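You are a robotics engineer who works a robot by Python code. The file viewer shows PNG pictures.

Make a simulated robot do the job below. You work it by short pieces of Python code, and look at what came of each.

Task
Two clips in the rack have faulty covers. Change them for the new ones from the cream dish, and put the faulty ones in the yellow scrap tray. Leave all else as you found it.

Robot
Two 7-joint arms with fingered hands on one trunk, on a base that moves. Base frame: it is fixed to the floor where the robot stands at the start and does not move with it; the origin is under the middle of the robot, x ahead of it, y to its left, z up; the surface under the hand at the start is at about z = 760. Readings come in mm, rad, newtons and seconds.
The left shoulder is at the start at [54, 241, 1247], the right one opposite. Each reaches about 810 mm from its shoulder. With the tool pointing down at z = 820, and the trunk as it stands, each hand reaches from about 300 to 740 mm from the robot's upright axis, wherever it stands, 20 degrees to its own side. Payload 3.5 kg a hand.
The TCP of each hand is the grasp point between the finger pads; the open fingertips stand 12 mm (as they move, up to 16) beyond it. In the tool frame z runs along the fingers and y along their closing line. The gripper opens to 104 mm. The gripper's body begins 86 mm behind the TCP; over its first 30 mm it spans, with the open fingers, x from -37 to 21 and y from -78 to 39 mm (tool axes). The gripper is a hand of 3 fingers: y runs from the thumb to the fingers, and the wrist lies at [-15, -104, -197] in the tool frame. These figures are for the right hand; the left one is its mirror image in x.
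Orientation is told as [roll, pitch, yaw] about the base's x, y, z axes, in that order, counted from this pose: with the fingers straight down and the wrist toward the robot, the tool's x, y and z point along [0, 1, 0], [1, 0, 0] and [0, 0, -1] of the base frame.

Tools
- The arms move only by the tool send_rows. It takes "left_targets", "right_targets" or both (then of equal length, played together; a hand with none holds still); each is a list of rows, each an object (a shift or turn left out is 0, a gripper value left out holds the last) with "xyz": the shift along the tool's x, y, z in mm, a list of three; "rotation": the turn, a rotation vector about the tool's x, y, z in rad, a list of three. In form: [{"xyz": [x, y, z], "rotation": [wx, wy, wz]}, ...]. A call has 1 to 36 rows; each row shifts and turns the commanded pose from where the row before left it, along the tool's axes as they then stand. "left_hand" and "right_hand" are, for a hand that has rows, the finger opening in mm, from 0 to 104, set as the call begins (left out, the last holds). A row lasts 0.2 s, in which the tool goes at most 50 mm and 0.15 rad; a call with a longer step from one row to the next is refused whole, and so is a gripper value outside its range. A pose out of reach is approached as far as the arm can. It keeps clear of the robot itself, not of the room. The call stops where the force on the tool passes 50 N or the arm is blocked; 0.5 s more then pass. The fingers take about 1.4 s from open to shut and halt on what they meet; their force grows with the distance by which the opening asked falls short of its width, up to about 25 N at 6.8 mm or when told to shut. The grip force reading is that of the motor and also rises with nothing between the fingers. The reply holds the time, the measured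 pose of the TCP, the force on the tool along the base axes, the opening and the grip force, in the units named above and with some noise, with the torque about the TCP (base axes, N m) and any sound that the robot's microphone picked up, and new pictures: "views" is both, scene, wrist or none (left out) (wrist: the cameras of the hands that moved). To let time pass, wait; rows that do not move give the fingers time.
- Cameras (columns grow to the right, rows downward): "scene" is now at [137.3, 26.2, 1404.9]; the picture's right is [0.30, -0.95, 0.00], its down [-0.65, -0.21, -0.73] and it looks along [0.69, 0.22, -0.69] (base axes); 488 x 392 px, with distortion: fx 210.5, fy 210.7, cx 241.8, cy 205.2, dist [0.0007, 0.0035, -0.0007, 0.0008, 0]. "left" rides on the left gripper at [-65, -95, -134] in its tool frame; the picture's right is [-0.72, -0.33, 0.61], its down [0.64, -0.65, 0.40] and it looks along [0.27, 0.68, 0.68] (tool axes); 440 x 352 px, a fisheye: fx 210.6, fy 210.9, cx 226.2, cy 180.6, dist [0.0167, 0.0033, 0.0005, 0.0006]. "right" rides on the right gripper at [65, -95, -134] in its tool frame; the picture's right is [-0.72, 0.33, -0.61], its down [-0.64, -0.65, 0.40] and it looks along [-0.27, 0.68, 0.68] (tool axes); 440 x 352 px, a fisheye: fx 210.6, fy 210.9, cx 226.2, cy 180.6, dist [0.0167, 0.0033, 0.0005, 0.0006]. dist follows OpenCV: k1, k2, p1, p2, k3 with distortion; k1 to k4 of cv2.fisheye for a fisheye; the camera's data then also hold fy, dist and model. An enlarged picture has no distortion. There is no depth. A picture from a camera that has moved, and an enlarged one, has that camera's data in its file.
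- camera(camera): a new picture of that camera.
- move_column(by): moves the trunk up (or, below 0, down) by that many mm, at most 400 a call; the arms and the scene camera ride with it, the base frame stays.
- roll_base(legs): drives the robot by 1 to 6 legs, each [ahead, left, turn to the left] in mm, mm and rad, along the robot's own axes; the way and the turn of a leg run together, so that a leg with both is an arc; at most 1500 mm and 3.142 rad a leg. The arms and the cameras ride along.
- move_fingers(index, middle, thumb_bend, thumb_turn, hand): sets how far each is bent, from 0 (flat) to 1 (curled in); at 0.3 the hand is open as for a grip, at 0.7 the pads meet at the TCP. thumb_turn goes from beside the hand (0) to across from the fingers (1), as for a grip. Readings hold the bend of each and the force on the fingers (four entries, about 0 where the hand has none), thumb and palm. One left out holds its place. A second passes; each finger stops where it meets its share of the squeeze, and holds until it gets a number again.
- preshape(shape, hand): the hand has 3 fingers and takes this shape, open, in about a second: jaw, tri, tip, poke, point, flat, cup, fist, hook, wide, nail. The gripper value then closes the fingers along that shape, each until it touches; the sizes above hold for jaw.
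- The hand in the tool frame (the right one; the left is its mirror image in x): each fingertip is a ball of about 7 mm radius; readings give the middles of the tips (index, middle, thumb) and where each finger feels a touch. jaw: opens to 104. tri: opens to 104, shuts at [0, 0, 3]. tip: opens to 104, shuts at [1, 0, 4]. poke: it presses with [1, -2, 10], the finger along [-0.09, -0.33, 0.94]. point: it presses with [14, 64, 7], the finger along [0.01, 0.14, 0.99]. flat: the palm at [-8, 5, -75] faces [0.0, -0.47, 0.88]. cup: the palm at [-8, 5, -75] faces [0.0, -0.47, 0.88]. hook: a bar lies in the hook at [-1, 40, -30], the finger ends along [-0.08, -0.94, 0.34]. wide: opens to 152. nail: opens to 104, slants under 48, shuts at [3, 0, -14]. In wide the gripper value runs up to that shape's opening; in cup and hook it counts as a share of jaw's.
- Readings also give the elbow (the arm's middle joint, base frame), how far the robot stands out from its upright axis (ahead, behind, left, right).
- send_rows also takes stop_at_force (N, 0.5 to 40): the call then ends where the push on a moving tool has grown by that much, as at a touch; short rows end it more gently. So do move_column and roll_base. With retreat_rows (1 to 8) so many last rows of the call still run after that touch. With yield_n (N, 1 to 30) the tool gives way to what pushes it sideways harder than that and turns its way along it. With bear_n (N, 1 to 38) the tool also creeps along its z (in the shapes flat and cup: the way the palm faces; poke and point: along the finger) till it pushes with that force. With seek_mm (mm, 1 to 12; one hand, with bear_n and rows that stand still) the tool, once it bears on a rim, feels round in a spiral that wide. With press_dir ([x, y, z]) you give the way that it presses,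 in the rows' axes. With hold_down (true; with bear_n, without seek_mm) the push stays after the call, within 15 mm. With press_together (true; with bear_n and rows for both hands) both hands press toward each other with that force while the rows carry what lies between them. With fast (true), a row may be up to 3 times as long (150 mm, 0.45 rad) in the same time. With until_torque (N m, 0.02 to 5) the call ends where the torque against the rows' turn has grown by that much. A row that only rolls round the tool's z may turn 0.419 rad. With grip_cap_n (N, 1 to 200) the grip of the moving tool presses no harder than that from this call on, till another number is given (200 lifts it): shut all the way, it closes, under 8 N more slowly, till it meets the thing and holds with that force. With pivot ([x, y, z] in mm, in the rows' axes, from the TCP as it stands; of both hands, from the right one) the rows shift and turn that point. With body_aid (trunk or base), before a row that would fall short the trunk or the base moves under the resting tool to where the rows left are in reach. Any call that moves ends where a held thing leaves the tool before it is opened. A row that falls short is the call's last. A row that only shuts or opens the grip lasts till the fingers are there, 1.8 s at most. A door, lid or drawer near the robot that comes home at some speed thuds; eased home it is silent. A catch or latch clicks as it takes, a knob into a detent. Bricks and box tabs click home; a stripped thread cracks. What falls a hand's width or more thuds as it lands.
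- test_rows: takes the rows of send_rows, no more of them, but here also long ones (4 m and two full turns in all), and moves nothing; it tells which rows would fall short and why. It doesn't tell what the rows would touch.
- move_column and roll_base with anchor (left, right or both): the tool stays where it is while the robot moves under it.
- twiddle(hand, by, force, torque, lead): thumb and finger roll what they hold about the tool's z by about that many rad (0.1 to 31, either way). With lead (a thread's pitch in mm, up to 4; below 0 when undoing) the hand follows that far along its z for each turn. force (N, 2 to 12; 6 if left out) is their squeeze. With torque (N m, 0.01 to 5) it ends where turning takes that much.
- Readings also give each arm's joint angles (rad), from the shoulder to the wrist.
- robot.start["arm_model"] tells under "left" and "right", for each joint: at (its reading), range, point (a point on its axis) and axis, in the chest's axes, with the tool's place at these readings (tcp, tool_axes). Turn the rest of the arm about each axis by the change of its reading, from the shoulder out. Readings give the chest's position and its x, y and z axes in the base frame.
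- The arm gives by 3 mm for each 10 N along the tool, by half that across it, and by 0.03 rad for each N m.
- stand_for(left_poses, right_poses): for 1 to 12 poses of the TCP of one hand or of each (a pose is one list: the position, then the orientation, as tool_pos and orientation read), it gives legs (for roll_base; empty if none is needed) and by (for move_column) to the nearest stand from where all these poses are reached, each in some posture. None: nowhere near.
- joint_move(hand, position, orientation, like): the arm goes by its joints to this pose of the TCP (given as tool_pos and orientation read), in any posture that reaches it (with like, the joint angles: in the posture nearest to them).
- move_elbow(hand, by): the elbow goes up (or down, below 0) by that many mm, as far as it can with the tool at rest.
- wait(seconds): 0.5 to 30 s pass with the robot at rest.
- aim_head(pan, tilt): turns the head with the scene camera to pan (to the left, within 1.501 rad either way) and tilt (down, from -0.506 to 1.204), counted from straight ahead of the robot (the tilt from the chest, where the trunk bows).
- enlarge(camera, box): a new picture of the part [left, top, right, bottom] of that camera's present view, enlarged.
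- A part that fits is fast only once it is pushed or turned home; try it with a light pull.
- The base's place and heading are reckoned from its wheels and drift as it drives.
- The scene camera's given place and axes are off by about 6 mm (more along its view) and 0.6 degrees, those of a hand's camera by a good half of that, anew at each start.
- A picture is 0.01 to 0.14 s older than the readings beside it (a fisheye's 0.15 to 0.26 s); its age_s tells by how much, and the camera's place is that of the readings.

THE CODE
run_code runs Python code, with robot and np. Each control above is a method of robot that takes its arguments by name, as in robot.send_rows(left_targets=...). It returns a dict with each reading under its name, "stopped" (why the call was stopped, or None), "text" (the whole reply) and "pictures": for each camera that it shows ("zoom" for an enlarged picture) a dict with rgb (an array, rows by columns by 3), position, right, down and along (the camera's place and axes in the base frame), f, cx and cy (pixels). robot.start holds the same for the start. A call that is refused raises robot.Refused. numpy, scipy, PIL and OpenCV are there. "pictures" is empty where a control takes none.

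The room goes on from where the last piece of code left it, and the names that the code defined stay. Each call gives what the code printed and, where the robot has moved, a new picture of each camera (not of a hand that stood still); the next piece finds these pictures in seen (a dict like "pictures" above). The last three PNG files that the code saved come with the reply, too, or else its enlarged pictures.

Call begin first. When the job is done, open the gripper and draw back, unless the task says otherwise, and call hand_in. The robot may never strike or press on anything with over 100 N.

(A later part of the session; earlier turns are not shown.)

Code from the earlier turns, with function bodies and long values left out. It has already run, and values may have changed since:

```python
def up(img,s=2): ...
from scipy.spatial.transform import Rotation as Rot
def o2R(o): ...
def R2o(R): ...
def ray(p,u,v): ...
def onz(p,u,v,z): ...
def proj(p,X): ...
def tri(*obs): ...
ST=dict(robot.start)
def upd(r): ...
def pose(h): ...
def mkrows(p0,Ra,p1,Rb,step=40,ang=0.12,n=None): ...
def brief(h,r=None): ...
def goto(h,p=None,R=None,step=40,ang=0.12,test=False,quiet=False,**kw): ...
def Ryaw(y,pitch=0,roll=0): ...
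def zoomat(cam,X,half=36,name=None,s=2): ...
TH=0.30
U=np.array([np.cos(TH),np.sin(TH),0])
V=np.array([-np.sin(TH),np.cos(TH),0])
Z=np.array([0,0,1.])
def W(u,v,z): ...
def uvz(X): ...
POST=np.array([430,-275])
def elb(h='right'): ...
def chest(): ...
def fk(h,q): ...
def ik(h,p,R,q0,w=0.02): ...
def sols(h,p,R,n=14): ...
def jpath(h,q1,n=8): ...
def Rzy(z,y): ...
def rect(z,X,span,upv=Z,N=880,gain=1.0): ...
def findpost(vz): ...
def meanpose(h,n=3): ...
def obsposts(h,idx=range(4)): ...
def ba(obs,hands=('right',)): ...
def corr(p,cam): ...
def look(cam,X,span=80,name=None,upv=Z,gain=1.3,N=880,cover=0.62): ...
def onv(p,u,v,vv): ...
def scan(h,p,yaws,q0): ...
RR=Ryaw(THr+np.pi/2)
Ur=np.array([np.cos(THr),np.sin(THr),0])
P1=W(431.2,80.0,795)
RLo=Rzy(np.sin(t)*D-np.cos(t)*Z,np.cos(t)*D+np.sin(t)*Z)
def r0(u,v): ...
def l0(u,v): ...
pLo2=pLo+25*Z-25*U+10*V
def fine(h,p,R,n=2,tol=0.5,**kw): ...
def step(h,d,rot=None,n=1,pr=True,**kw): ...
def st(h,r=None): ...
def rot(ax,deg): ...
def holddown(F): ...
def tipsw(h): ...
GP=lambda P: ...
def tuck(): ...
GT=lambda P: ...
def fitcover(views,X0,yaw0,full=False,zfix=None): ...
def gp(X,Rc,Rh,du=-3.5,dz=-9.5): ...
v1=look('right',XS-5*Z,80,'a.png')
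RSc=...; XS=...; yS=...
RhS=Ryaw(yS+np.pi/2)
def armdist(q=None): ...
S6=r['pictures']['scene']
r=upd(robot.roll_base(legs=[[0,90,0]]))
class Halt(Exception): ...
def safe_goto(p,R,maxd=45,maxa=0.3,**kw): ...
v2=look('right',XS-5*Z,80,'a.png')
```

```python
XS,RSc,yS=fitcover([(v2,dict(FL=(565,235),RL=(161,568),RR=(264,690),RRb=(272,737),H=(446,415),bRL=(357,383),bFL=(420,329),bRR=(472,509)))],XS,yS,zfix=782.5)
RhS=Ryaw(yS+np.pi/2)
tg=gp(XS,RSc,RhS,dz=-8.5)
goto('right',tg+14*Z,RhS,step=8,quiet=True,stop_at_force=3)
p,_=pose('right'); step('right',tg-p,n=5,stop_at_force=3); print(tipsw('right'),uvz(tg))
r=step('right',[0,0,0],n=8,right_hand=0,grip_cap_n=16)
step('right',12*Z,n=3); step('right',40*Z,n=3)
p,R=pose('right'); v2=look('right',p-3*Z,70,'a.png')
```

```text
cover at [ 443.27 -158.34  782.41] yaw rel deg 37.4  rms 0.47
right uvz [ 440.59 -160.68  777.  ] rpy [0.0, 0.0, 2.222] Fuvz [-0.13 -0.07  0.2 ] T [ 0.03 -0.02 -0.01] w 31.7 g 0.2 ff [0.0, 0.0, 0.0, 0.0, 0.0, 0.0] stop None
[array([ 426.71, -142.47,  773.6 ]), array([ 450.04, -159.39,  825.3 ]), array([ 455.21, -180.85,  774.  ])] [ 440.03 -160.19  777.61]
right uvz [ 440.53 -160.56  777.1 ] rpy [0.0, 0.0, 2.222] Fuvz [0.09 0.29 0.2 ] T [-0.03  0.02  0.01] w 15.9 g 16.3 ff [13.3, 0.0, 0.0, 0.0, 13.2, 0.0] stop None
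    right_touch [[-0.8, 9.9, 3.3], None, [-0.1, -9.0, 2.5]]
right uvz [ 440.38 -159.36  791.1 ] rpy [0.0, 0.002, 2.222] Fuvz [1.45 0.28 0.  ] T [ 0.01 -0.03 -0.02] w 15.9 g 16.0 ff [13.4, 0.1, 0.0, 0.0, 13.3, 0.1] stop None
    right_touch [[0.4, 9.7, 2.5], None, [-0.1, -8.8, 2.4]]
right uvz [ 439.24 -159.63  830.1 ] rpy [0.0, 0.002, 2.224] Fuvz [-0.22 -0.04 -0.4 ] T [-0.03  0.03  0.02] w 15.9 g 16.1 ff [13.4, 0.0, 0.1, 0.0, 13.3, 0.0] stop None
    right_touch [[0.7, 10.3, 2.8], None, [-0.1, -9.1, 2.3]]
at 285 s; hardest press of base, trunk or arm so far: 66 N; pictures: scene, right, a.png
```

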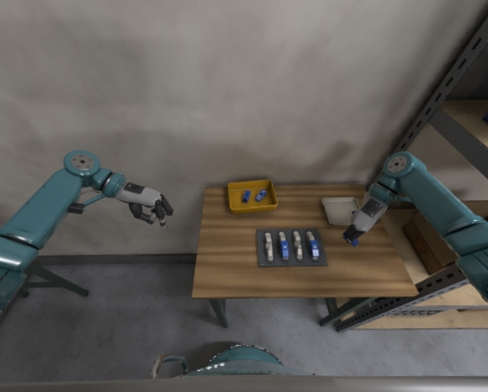

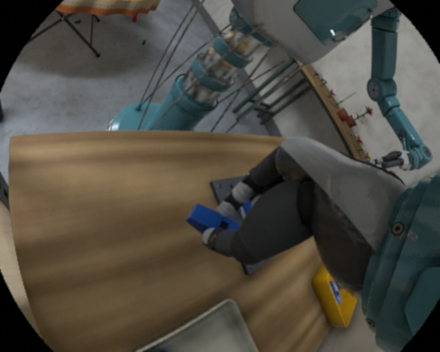

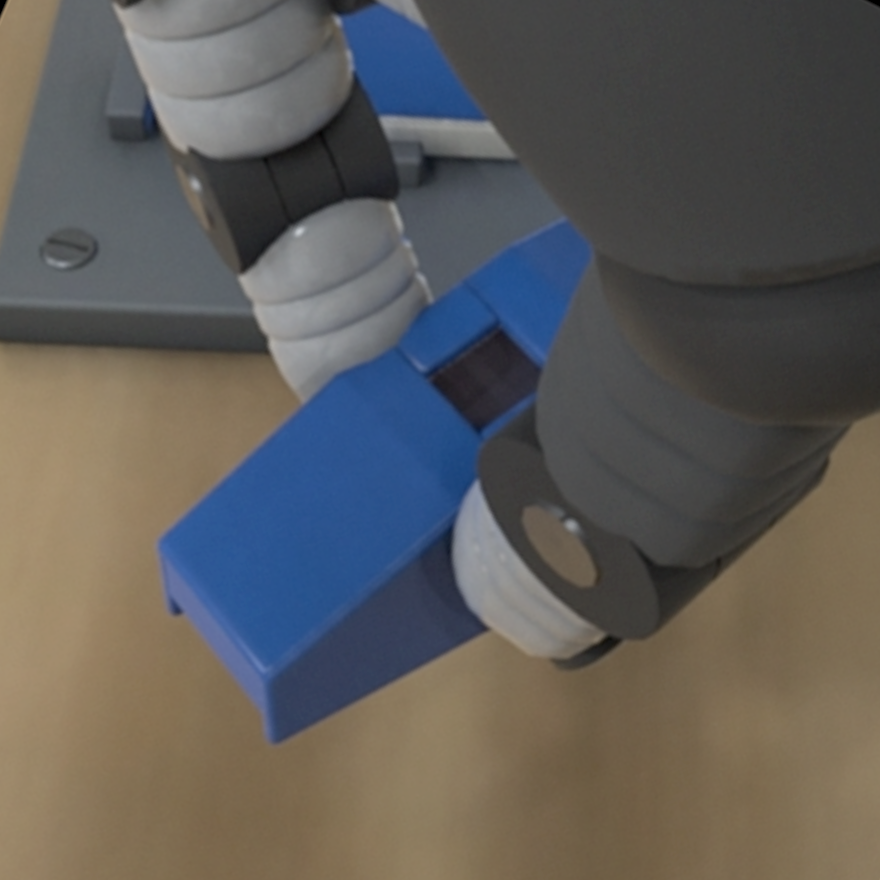

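```python
P1n=P1-1.3*U
hov=lambda P,h: P-3.5*Ur+(-5.4+h)*Z
safe_goto(hov(P1n,45)-20*V,RR)
goto('left',pLo2+50*Z+40*V,RLo,quiet=True);r=goto('left',pLo2,RLo,step=20)
fine('right',hov(P1n,29),RR)
vr=look('right',P1n+8*Z,85,'a.png'); vs=look('scene',P1n+8*Z,85,'b.png'); vl=look('left',P1n+8*Z,85,'c.png')
```

```text
right uvz [427.22  60.03 835.6 ] rpy [0.003, 0.004, 1.557] Fuvz [ 0.6   0.23 -0.1 ] T [-0.01 -0.02 -0.03] w 15.9 g 16.3 ff [13.2, 0.0, 0.0, 0.0, 13.3, 0.0] stop None
   min dist to post 166 q [0.531, 0.353, -0.51, 1.63, 1.065, -1.494, -1.0]
left pos [462.4, 290.7, 870.3] ori [-0.002, -0.731, -0.955] F [-0.1, 0.1, 0.6] T [0.0, 0.0, 0.0] w 0.0 g 0.2 ff [0.0, 0.0, 0.1, 0.0, 0.0, 0.0] | stop: None
right err uvz [ 0.15 -0.85  0.3 ] rot mrad [ 1.95 -8.01  4.2 ]
at 295 s; hardest press of base, trunk or arm so far: 66 N; pictures: scene, right, left, a.png, b.png, c.png
```

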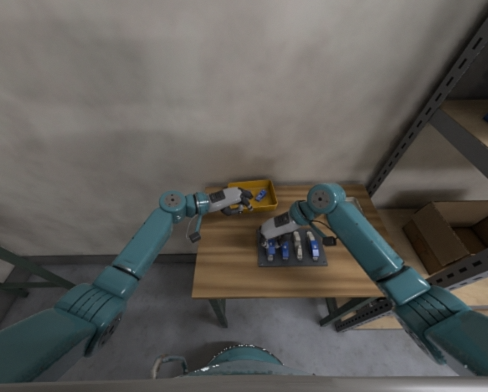

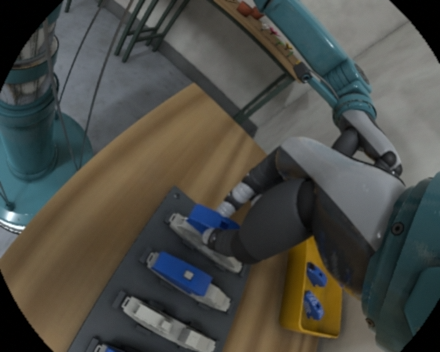

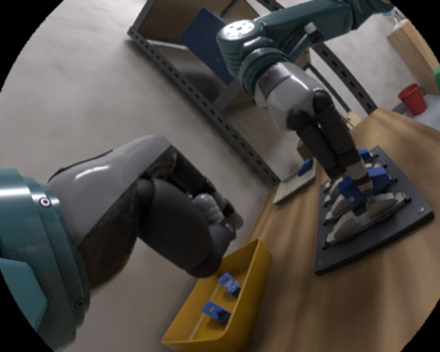

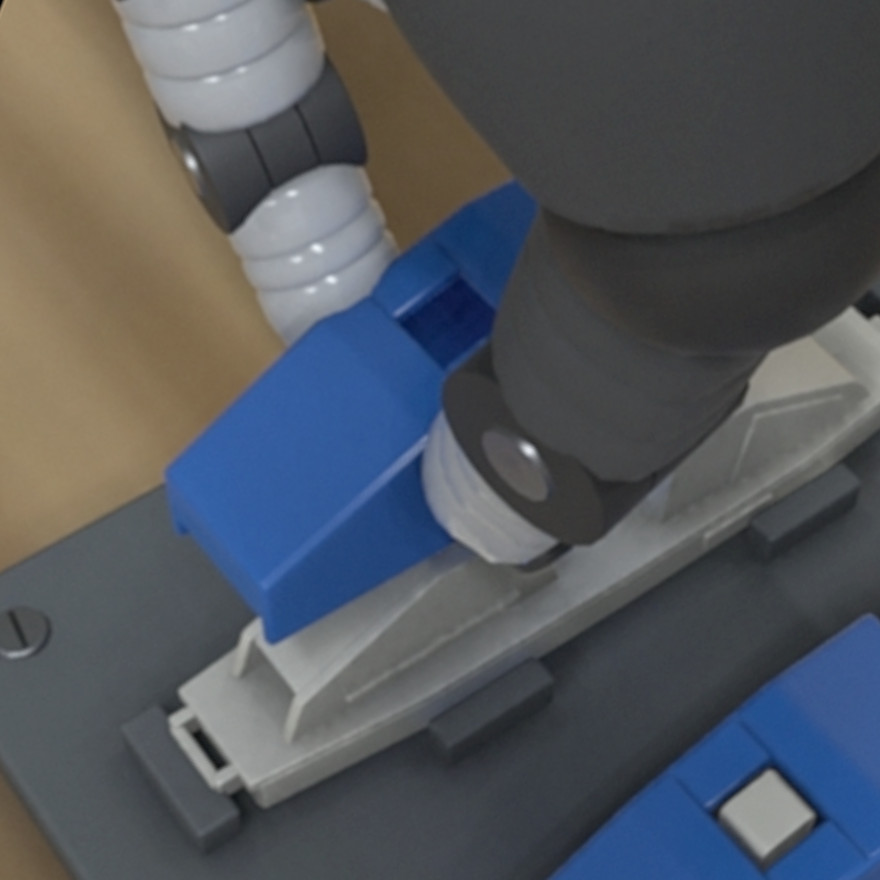

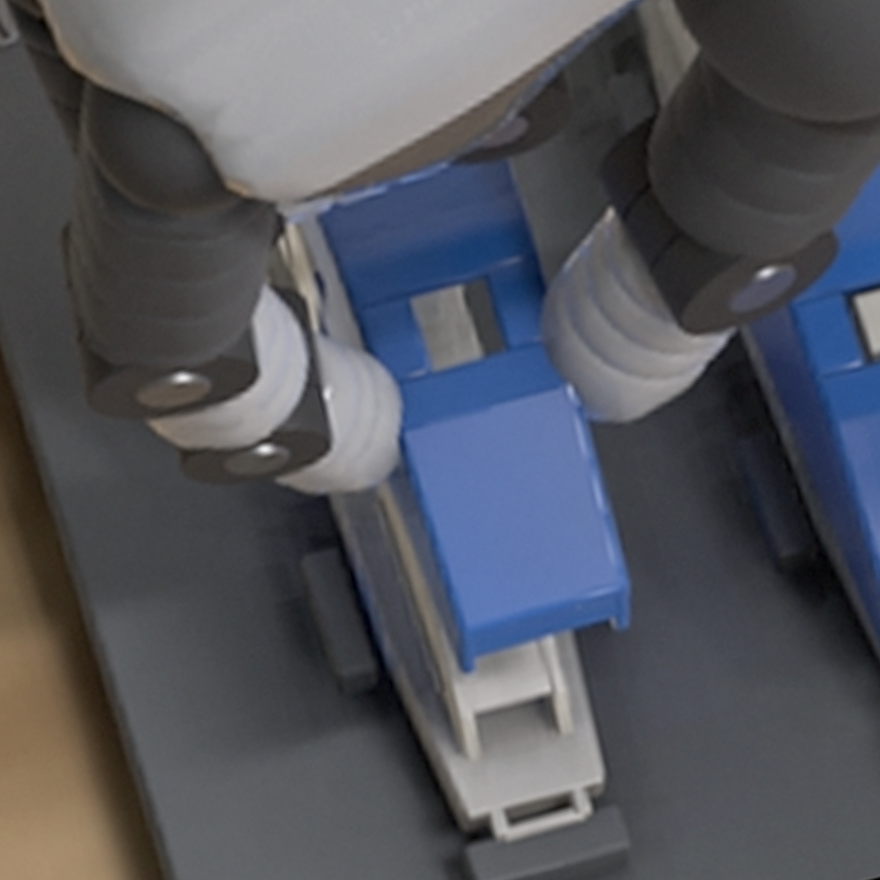

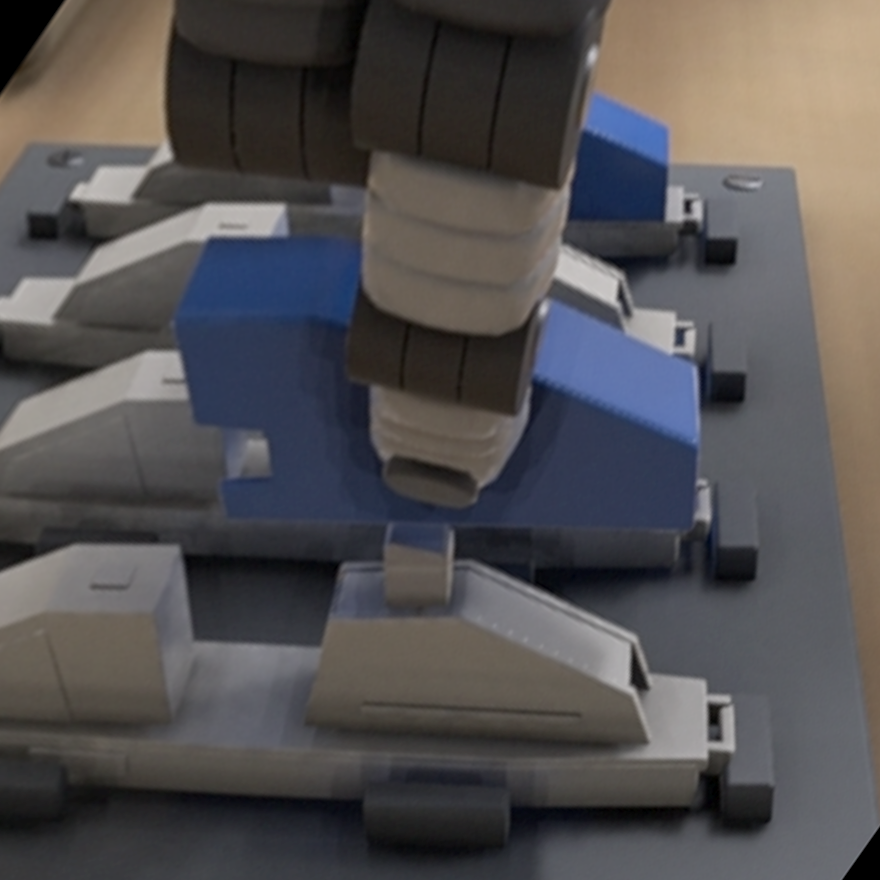

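```python
def shiftcam(p,uvs,Xs):
    q=dict(p);ds=[]
    for uv,X in zip(uvs,Xs):
        o,d=ray(p,*uv);w=X-o;ds.append(w-d*(w@d))
    q['position']=p['position']+np.mean(ds,0); return q
bl,br=onz(vr,179,693,775.3),onz(vr,255,785,775.3); print('base rear corners',uvz(bl),uvz(br),'mid',uvz((bl+br)/2))
print('post2',uvz(onz(vr,768,812,795)))
vs2=shiftcam(vs,[(469,816),(605,779)],[bl,br]); vl2=shiftcam(vl,[(701,759),(705,680)],[bl,br])
print('post via left',uvz(onv(vl2,420,535,((bl+br)/2)@V)))
views=[(vr,dict(RL=(165,472),RR=(268,589),RRb=(274,645),H=(448,324))),
       (vs2,dict(RL=(462,632),RR=(629,586),RLb=(465,672),RRb=(627,630),H=(459,326),bFL=(358,306),bFR=(532,257))),
       (vl2,dict(FL=(177,320),FR=(209,238),FLb=(227,518),RLb=(692,530),RL=(700,443),RR=(697,365),NL=(197,423)))]
Xc,Rc,yc=fitcover(views,P1n+29*Z,TH,full=True)
p,R=pose('right'); print('tcp',uvz(p),'in hand',R.T@(Xc-p))
print('body side edge',uvz(onz(vr,400,713,775.3)),uvz(onz(vr,700,535,775.3)), 'scene left edge',uvz(onz(vs2,335,490,775.3)),uvz(onz(vs2,400,660,775.3)))
print('wedge rear feet',uvz(onz(vs2,471,757,775.3)),uvz(onz(vs2,566,733,775.3)))
```

```text
base rear corners [401.27  86.78 775.3 ] [401.71  73.09 775.3 ] mid [401.49  79.94 775.3 ]
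post2 [431.98  33.9  795.  ]
post via left [430.22  79.94 795.61]
cover at [430.48  79.14 821.61] yaw rel deg 1.1 ('roll,pitch deg', array([ 0.48, -0.35])) rms 0.57
tcp [426.55  79.18 818.9 ] in hand [-3.95 -0.02 -2.68]
body side edge [418.3   71.18 775.3 ] [458.04  69.83 775.3 ] scene left edge [439.95  89.37 775.3 ] [419.8   88.55 775.3 ]
wedge rear feet [407.57  84.88 775.3 ] [407.38  75.13 775.3 ]
at 295 s; hardest press of base, trunk or arm so far: 66 N; pictures: none, as the robot has not moved
```

```python
step('right',0.65*V-6*Z,rot=np.radians(-1.4)*Z,n=3,stop_at_force=2.5)
p,_=pose('right'); T1p=W(426.6,79.85,792.3)
r=step('right',T1p+9*Z-p,n=8,stop_at_force=2.5)
vr=look('right',P1n-2*Z,75,'a.png'); vs=look('scene',P1n-2*Z,75,'b.png'); vl=look('left',P1n-2*Z,85,'c.png')
```

```text
right uvz [427.31  80.62 812.4 ] rpy [-0.007, -0.005, 1.545] Fuvz [-0.12 -0.38 -0.1 ] T [ 0.   -0.02 -0.01] w 15.9 g 16.2 ff [13.2, 0.0, 0.0, 0.0, 13.2, 0.0] stop None
    right_touch [[-0.7, 9.7, 3.9], None, [-0.6, -9.0, 1.6]]
right uvz [424.55  79.49 801.4 ] rpy [-0.006, -0.005, 1.545] Fuvz [0.25 0.13 0.6 ] T [-0.04 -0.03  0.  ] w 15.9 g 16.1 ff [13.1, 0.1, 0.0, 0.1, 13.2, 0.0] stop None
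    right_touch [[0.2, 10.4, 2.3], None, [-0.5, -9.2, 2.1]]
at 298 s; hardest press of base, trunk or arm so far: 66 N; pictures: scene, right, a.png, b.png, c.png
```

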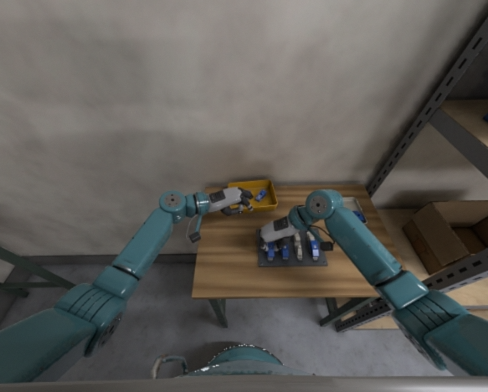

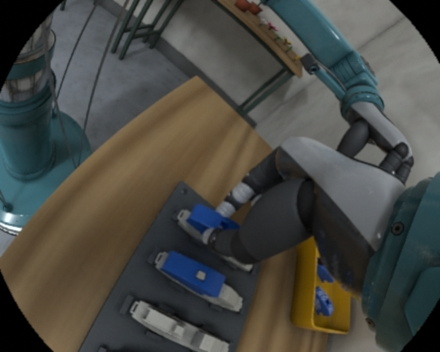

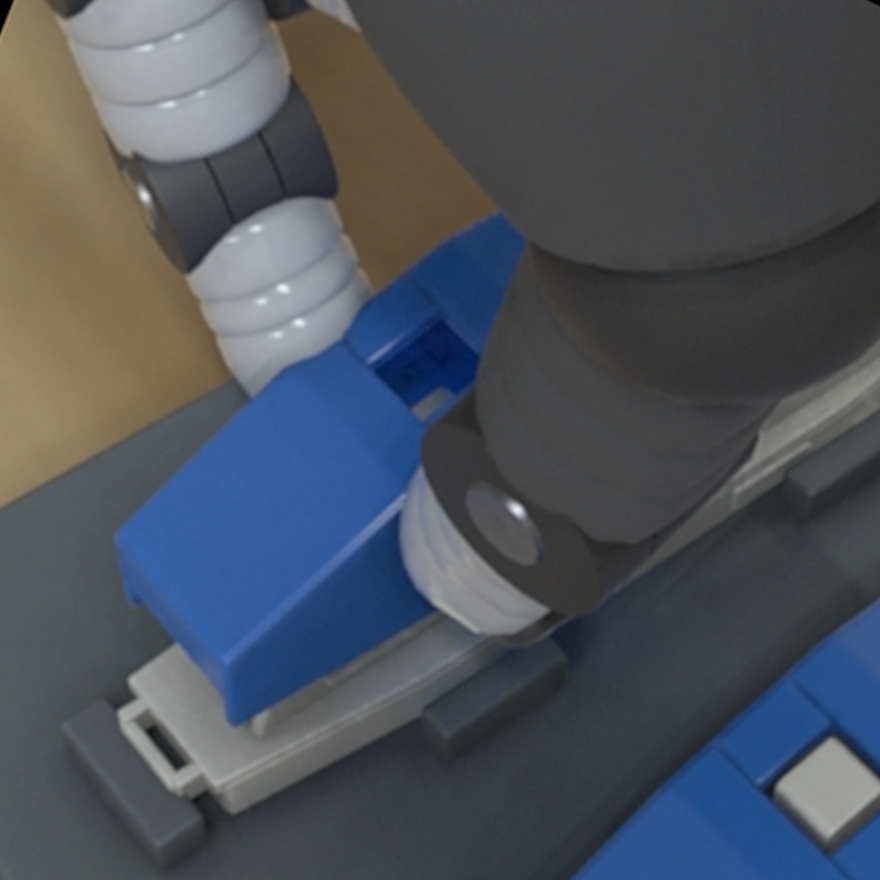

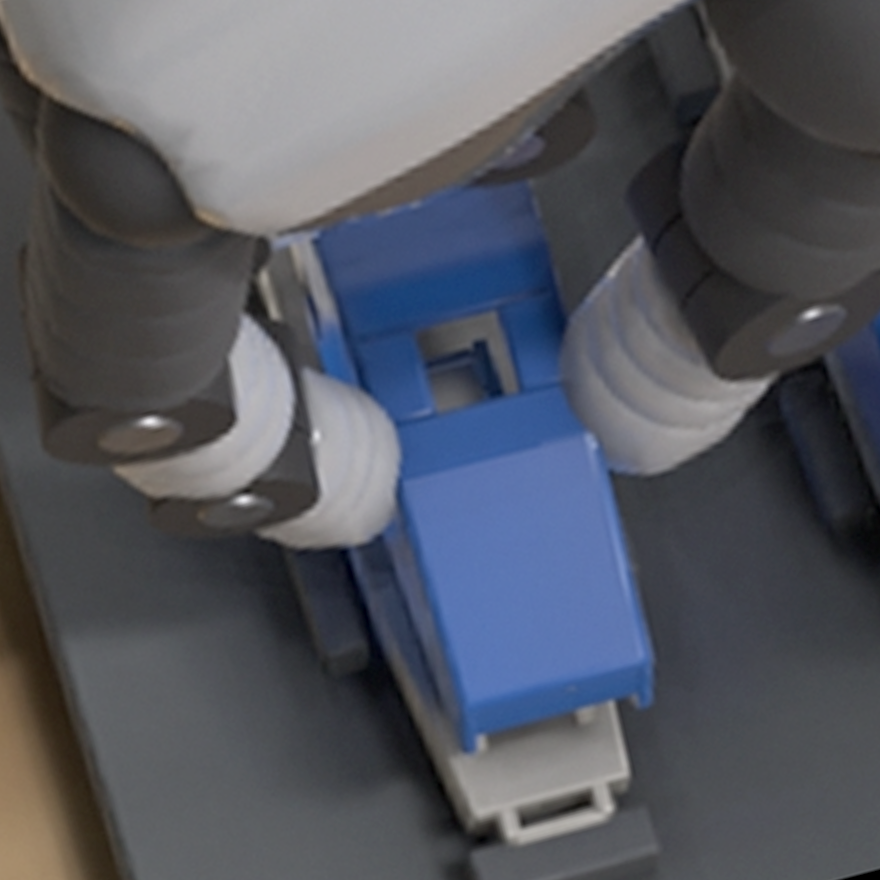

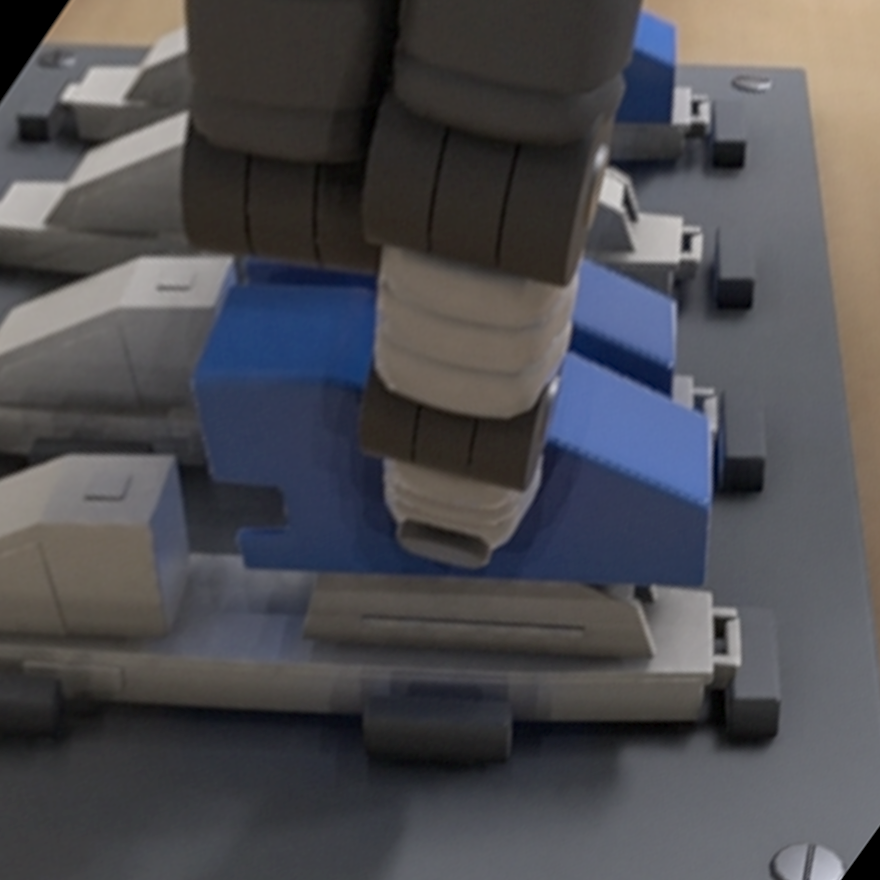

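```python
step('right',1.6*U+0.3*V-1*Z,n=2,stop_at_force=2.5)
r=step('right',-7.5*Z,n=10,stop_at_force=3)
vr=look('right',P1n-4*Z,75,'a.png'); vs=look('scene',P1n-4*Z,75,'b.png'); vl=look('left',P1n-4*Z,85,'c.png')
```

```text
right uvz [427.94  80.64 800.7 ] rpy [-0.006, -0.006, 1.545] Fuvz [ 0.41 -0.02  0.7 ] T [-0.01 -0.01  0.  ] w 15.9 g 16.2 ff [13.2, 0.0, 0.0, 0.1, 13.2, 0.0] stop None
    right_touch [[-0.5, 10.5, 2.4], None, [-0.4, -8.5, 2.4]]
right uvz [426.53  80.13 794.2 ] rpy [-0.005, -0.005, 1.546] Fuvz [-0.44 -0.07  0.1 ] T [-0.02  0.02  0.01] w 15.9 g 16.0 ff [13.2, 0.1, 0.0, 0.0, 13.2, 0.0] stop None
    right_touch [[0.3, 10.4, 2.7], None, [0.8, -9.8, 2.3]]
at 301 s; hardest press of base, trunk or arm so far: 66 N; pictures: scene, right, a.png, b.png, c.png
```

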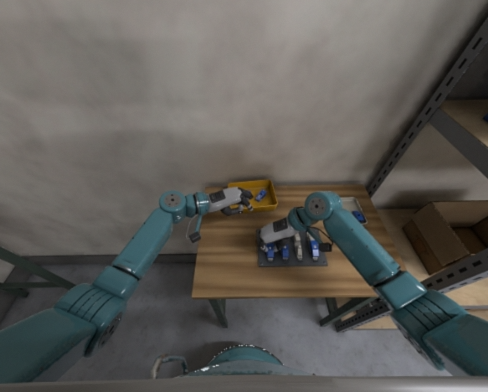

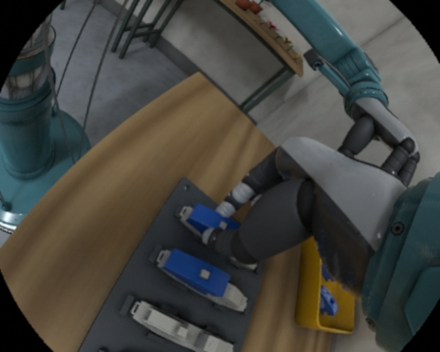

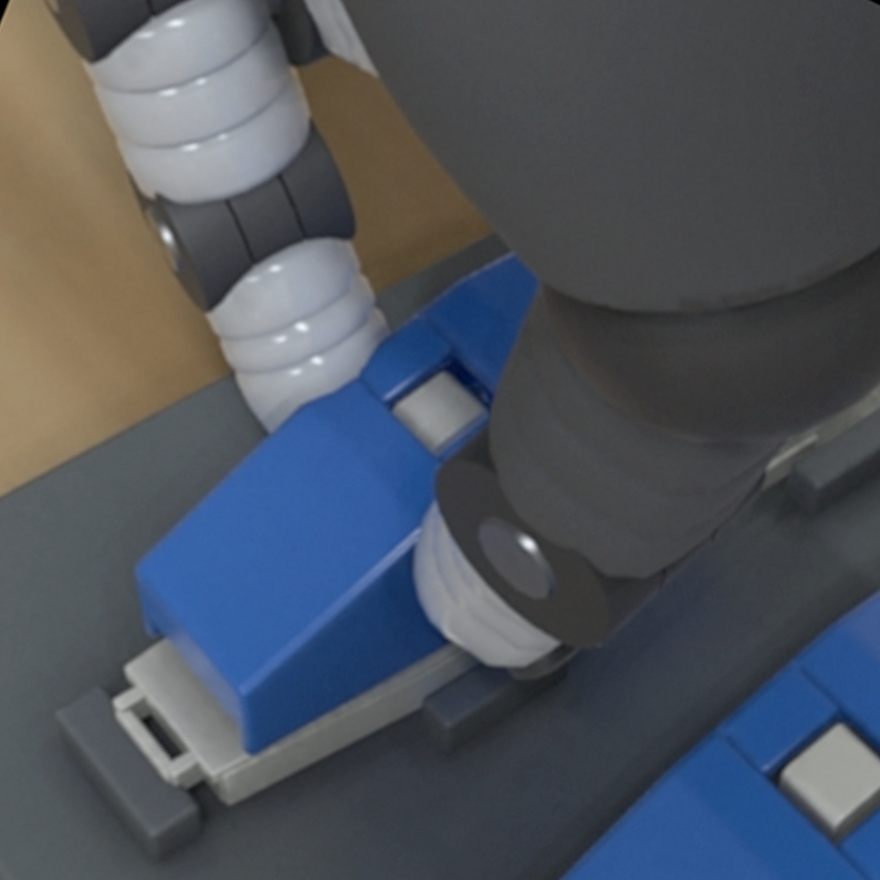

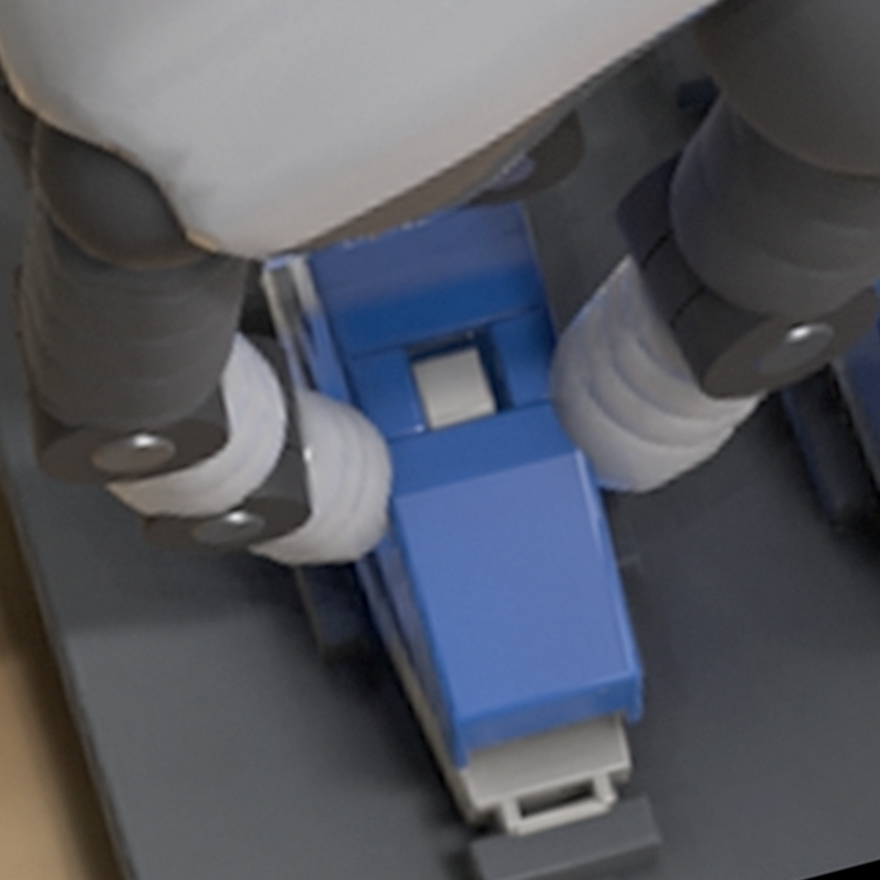

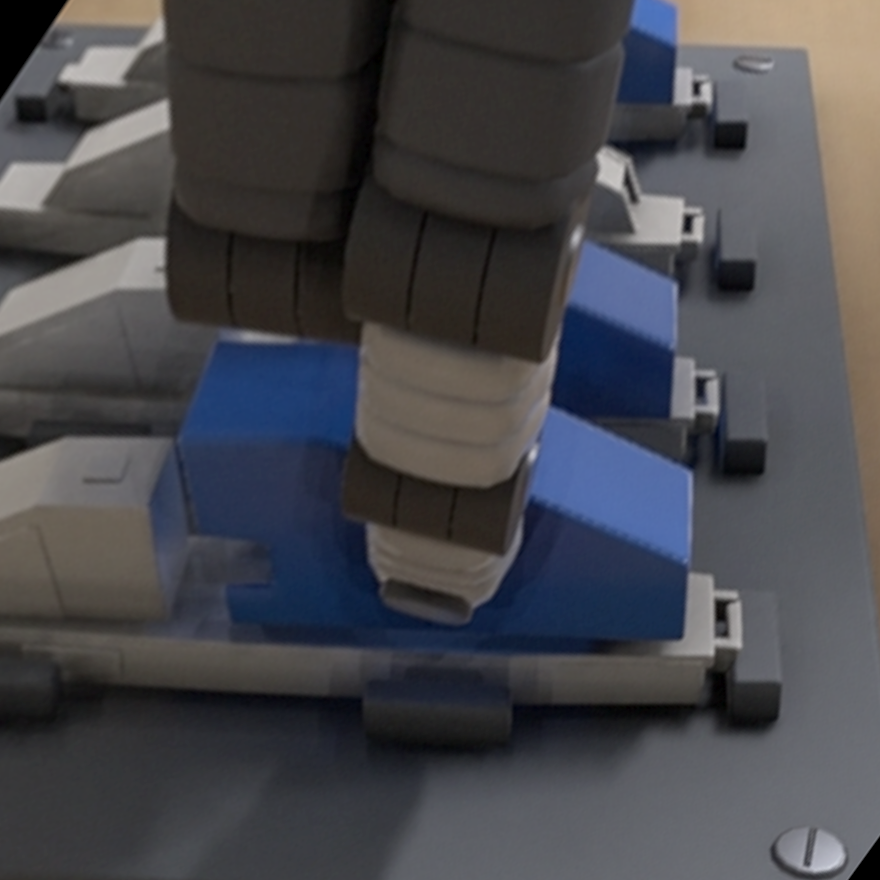

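```python
r=upd(robot.send_rows(right_targets=[{}]*10,bear_n=15,grip_cap_n=24)); st('right',r)
print([l for l in r['text'].split('\n') if not l.startswith(('left_','right_'))])
vr=look('right',P1n-4*Z,75,'a.png'); vs=look('scene',P1n-4*Z,75,'b.png'); vl=look('left',P1n-4*Z,85,'c.png')
```

```text
right uvz [428.75  81.54 790.8 ] rpy [-0.011, -0.012, 1.545] Fuvz [ 0.15  0.16 14.  ] T [ 0.03 -0.03 -0.01] w 15.4 g 23.9 ff [23.7, 0.0, 0.0, 0.1, 23.9, 0.0] stop None
    right_touch [[1.1, 10.4, 3.5], None, [0.6, -7.6, 2.2]]
    heard snap
['time_s: 303.0', "right joints allow a turn about the tool's z of: [1.396, -1.745]", 'trunk travel left (down, up): [-333.0, 421.0]', 'robot x, y, heading: [-52.6, 160.3, 0.291]', 'stands out: [554.0, 240.0, 337.0, 387.0]', 'chest position: [-18.3, 173.7, 1239.1]', 'chest axes: [[0.9538, 0.2829, -0.1015], [-0.2844, 0.9587, -0.0002], [0.0973, 0.029, 0.9948]]', 'head pan, tilt: [0.0, 0.901]', 'heard: snap', 'hardest press of base, trunk or arm so far: 66 N', 'stops so far: 2']
at 303 s; hardest press of base, trunk or arm so far: 66 N; pictures: scene, a.png, b.png, c.png
```

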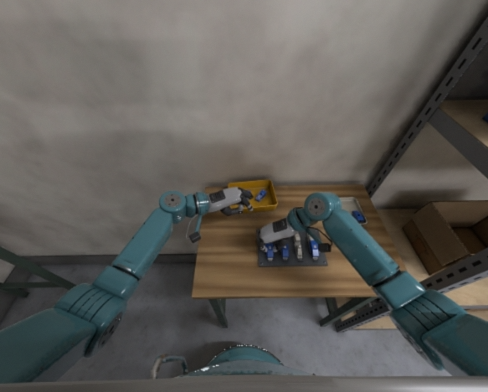

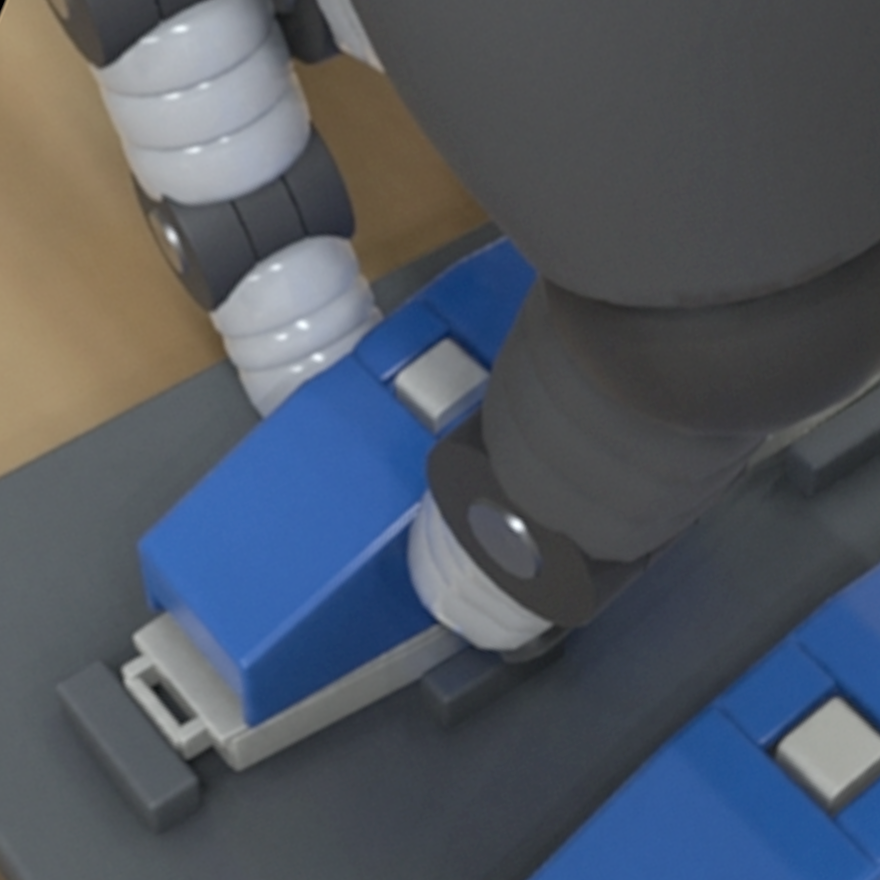

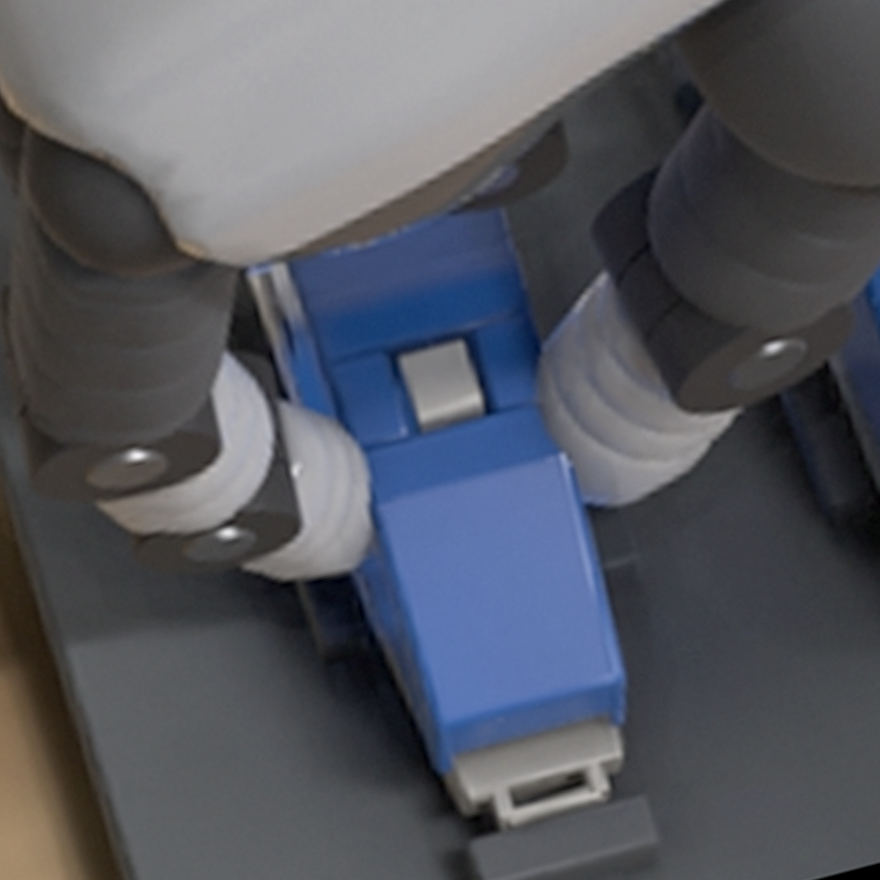

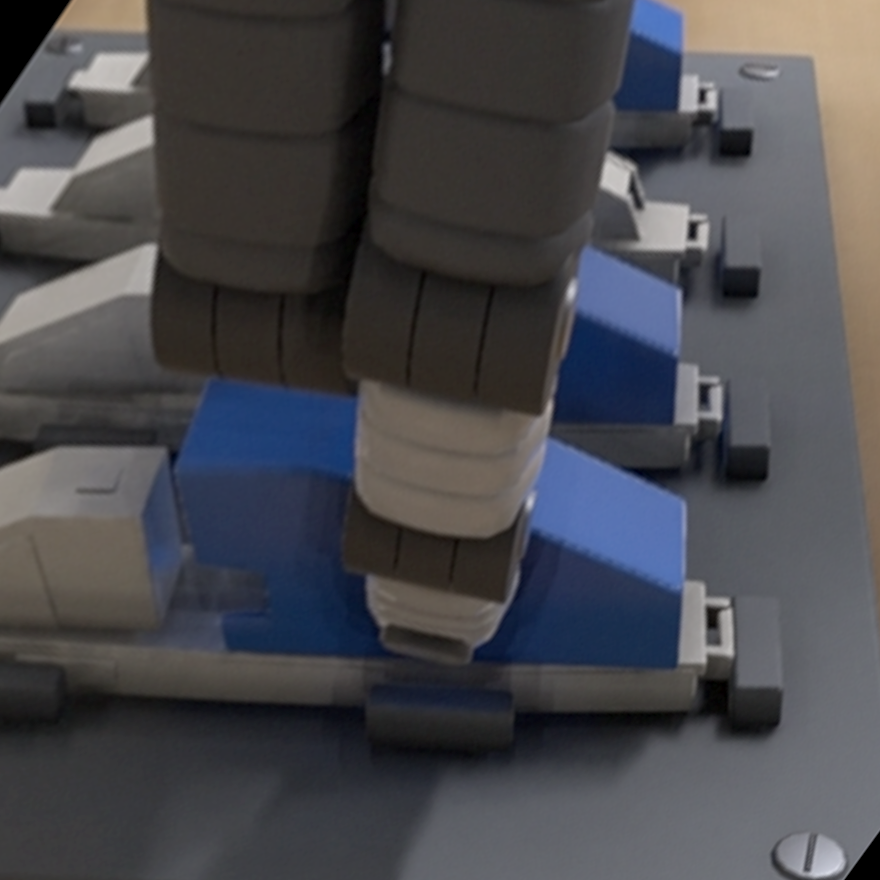

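```python
r=upd(robot.wait(seconds=0.5)); st('right')
F=ST['right_wrist_force'][2]
step('right',(max(F,0)*0.3)*Z-0.4*V,n=3,grip_cap_n=15)
p,_=pose('right')
step('right',(794.0-p[2])*Z,n=3)
vl=look('left',P1n-4*Z+15*U,110,'c.png'); vr=look('right',P1n-4*Z,75,'a.png')
```

```text
right uvz [428.78  81.32 790.8 ] rpy [-0.011, -0.012, 1.545] Fuvz [-0.1   0.03 13.5 ] T [ 0.02  0.03 -0.04] w 15.4 g 24.0 ff [23.7, 0.0, 0.1, 0.1, 23.8, 0.0] stop None
right uvz [428.2   78.78 790.9 ] rpy [-0.009, -0.009, 1.545] Fuvz [ 0.04 -0.22  5.1 ] T [-0.    0.02  0.01] w 15.4 g 15.8 ff [15.7, 0.1, 0.0, 0.1, 15.1, 0.1] stop None
    right_touch [[-0.5, 9.9, 3.6], None, [1.3, -8.2, 2.1]]
right uvz [427.61  78.54 791.2 ] rpy [-0.007, -0.007, 1.545] Fuvz [-0.22  1.32  2.  ] T [ 0.03 -0.02  0.01] w 15.5 g 14.7 ff [15.3, 0.0, 0.0, 0.0, 13.2, 0.0] stop None
    right_touch [[-0.3, 9.8, 2.4], None, [-0.6, -7.6, 3.1]]
at 306 s; hardest press of base, trunk or arm so far: 66 N; pictures: scene, c.png, a.png
```

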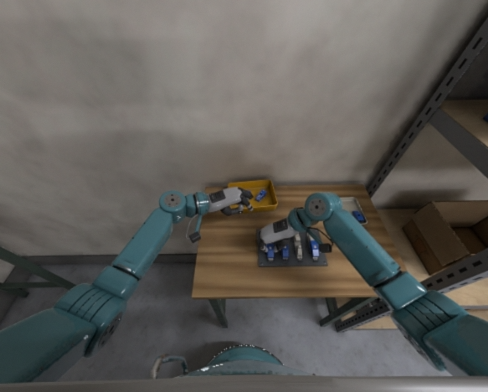

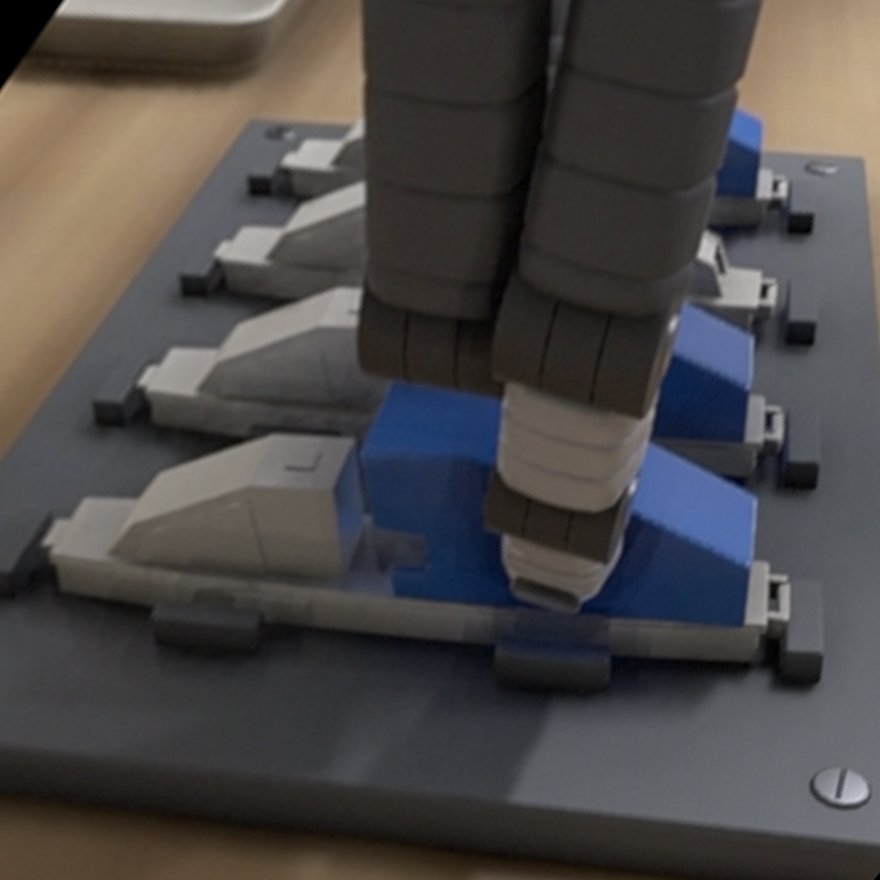

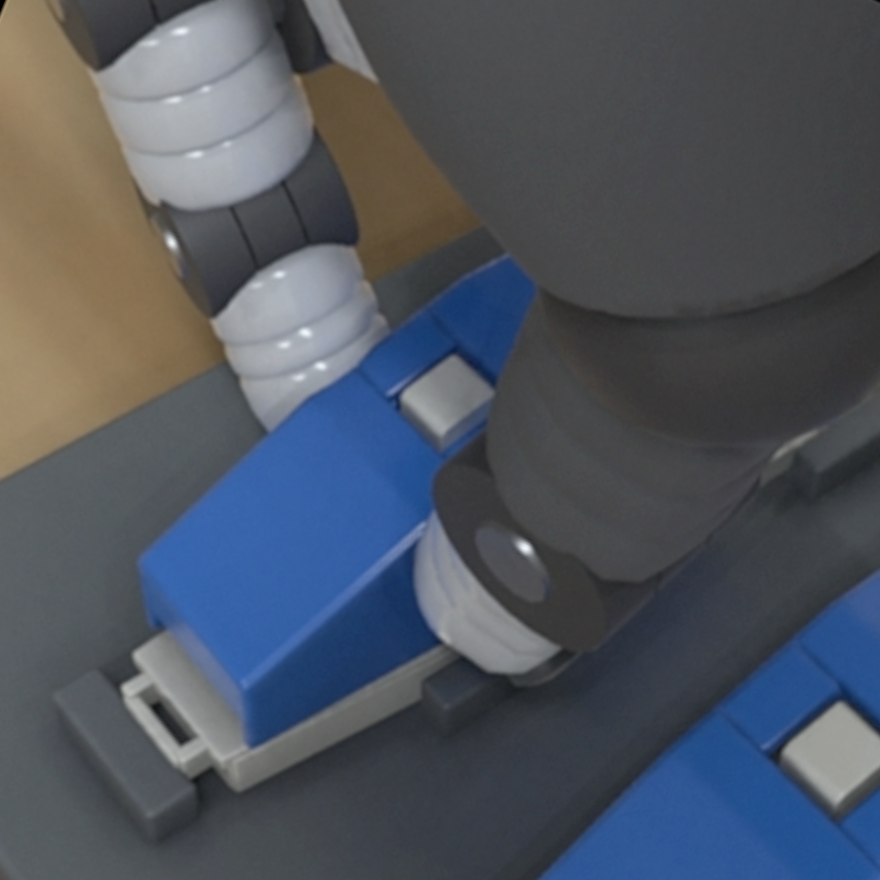

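```python
step('right',3.3*Z+0.8*V,n=3)
vl=look('left',P1n-4*Z+15*U,110,'a.png')
r=step('right',-4*Z,n=6,stop_at_force=2)
r=step('right',[0,0,0],n=6,right_hand=27)
r=step('right',35*Z,n=5)
vl=look('left',P1n-4*Z+15*U,110,'b.png'); vs=look('scene',W(445,35,785),150,'c.png')
```

```text
right uvz [427.09  80.59 794.4 ] rpy [-0.008, -0.004, 1.543] Fuvz [ 0.49  0.58 -0.3 ] T [0.   0.01 0.01] w 15.5 g 15.1 ff [14.0, 0.1, 0.0, 0.1, 13.3, 0.0] stop None
    right_touch [[0.2, 10.5, 2.5], None, [-0.7, -8.9, 3.0]]
right uvz [427.12  80.68 790.9 ] rpy [-0.008, -0.004, 1.543] Fuvz [-0.23  0.6   0.7 ] T [-0.01 -0.01 -0.05] w 15.5 g 15.4 ff [13.8, 0.0, 0.0, 0.0, 13.7, 0.0] stop stopped in row 6 (right hand): the force on the tool changed by as much as was asked; the commanded pose now lies on the row's line, as far along as the tool got
    right_touch [[0.2, 10.0, 2.8], None, [0.1, -8.6, 3.4]]
right uvz [427.22  80.65 790.8 ] rpy [-0.008, -0.004, 1.543] Fuvz [ 0.52 -0.68 -1.1 ] T [-0.01 -0.02  0.  ] w 29.0 g 0.1 ff [0.0, 0.0, 0.0, 0.0, 0.0, 0.1] stop None
right uvz [427.48  78.47 826.7 ] rpy [-0.007, -0.003, 1.543] Fuvz [-0.53 -0.36  0.5 ] T [ 0.    0.01 -0.03] w 29.0 g 0.0 ff [0.0, 0.0, 0.0, 0.0, 0.0, 0.0] stop None
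at 312 s; hardest press of base, trunk or arm so far: 66 N; pictures: scene, right, a.png, b.png, c.png
```

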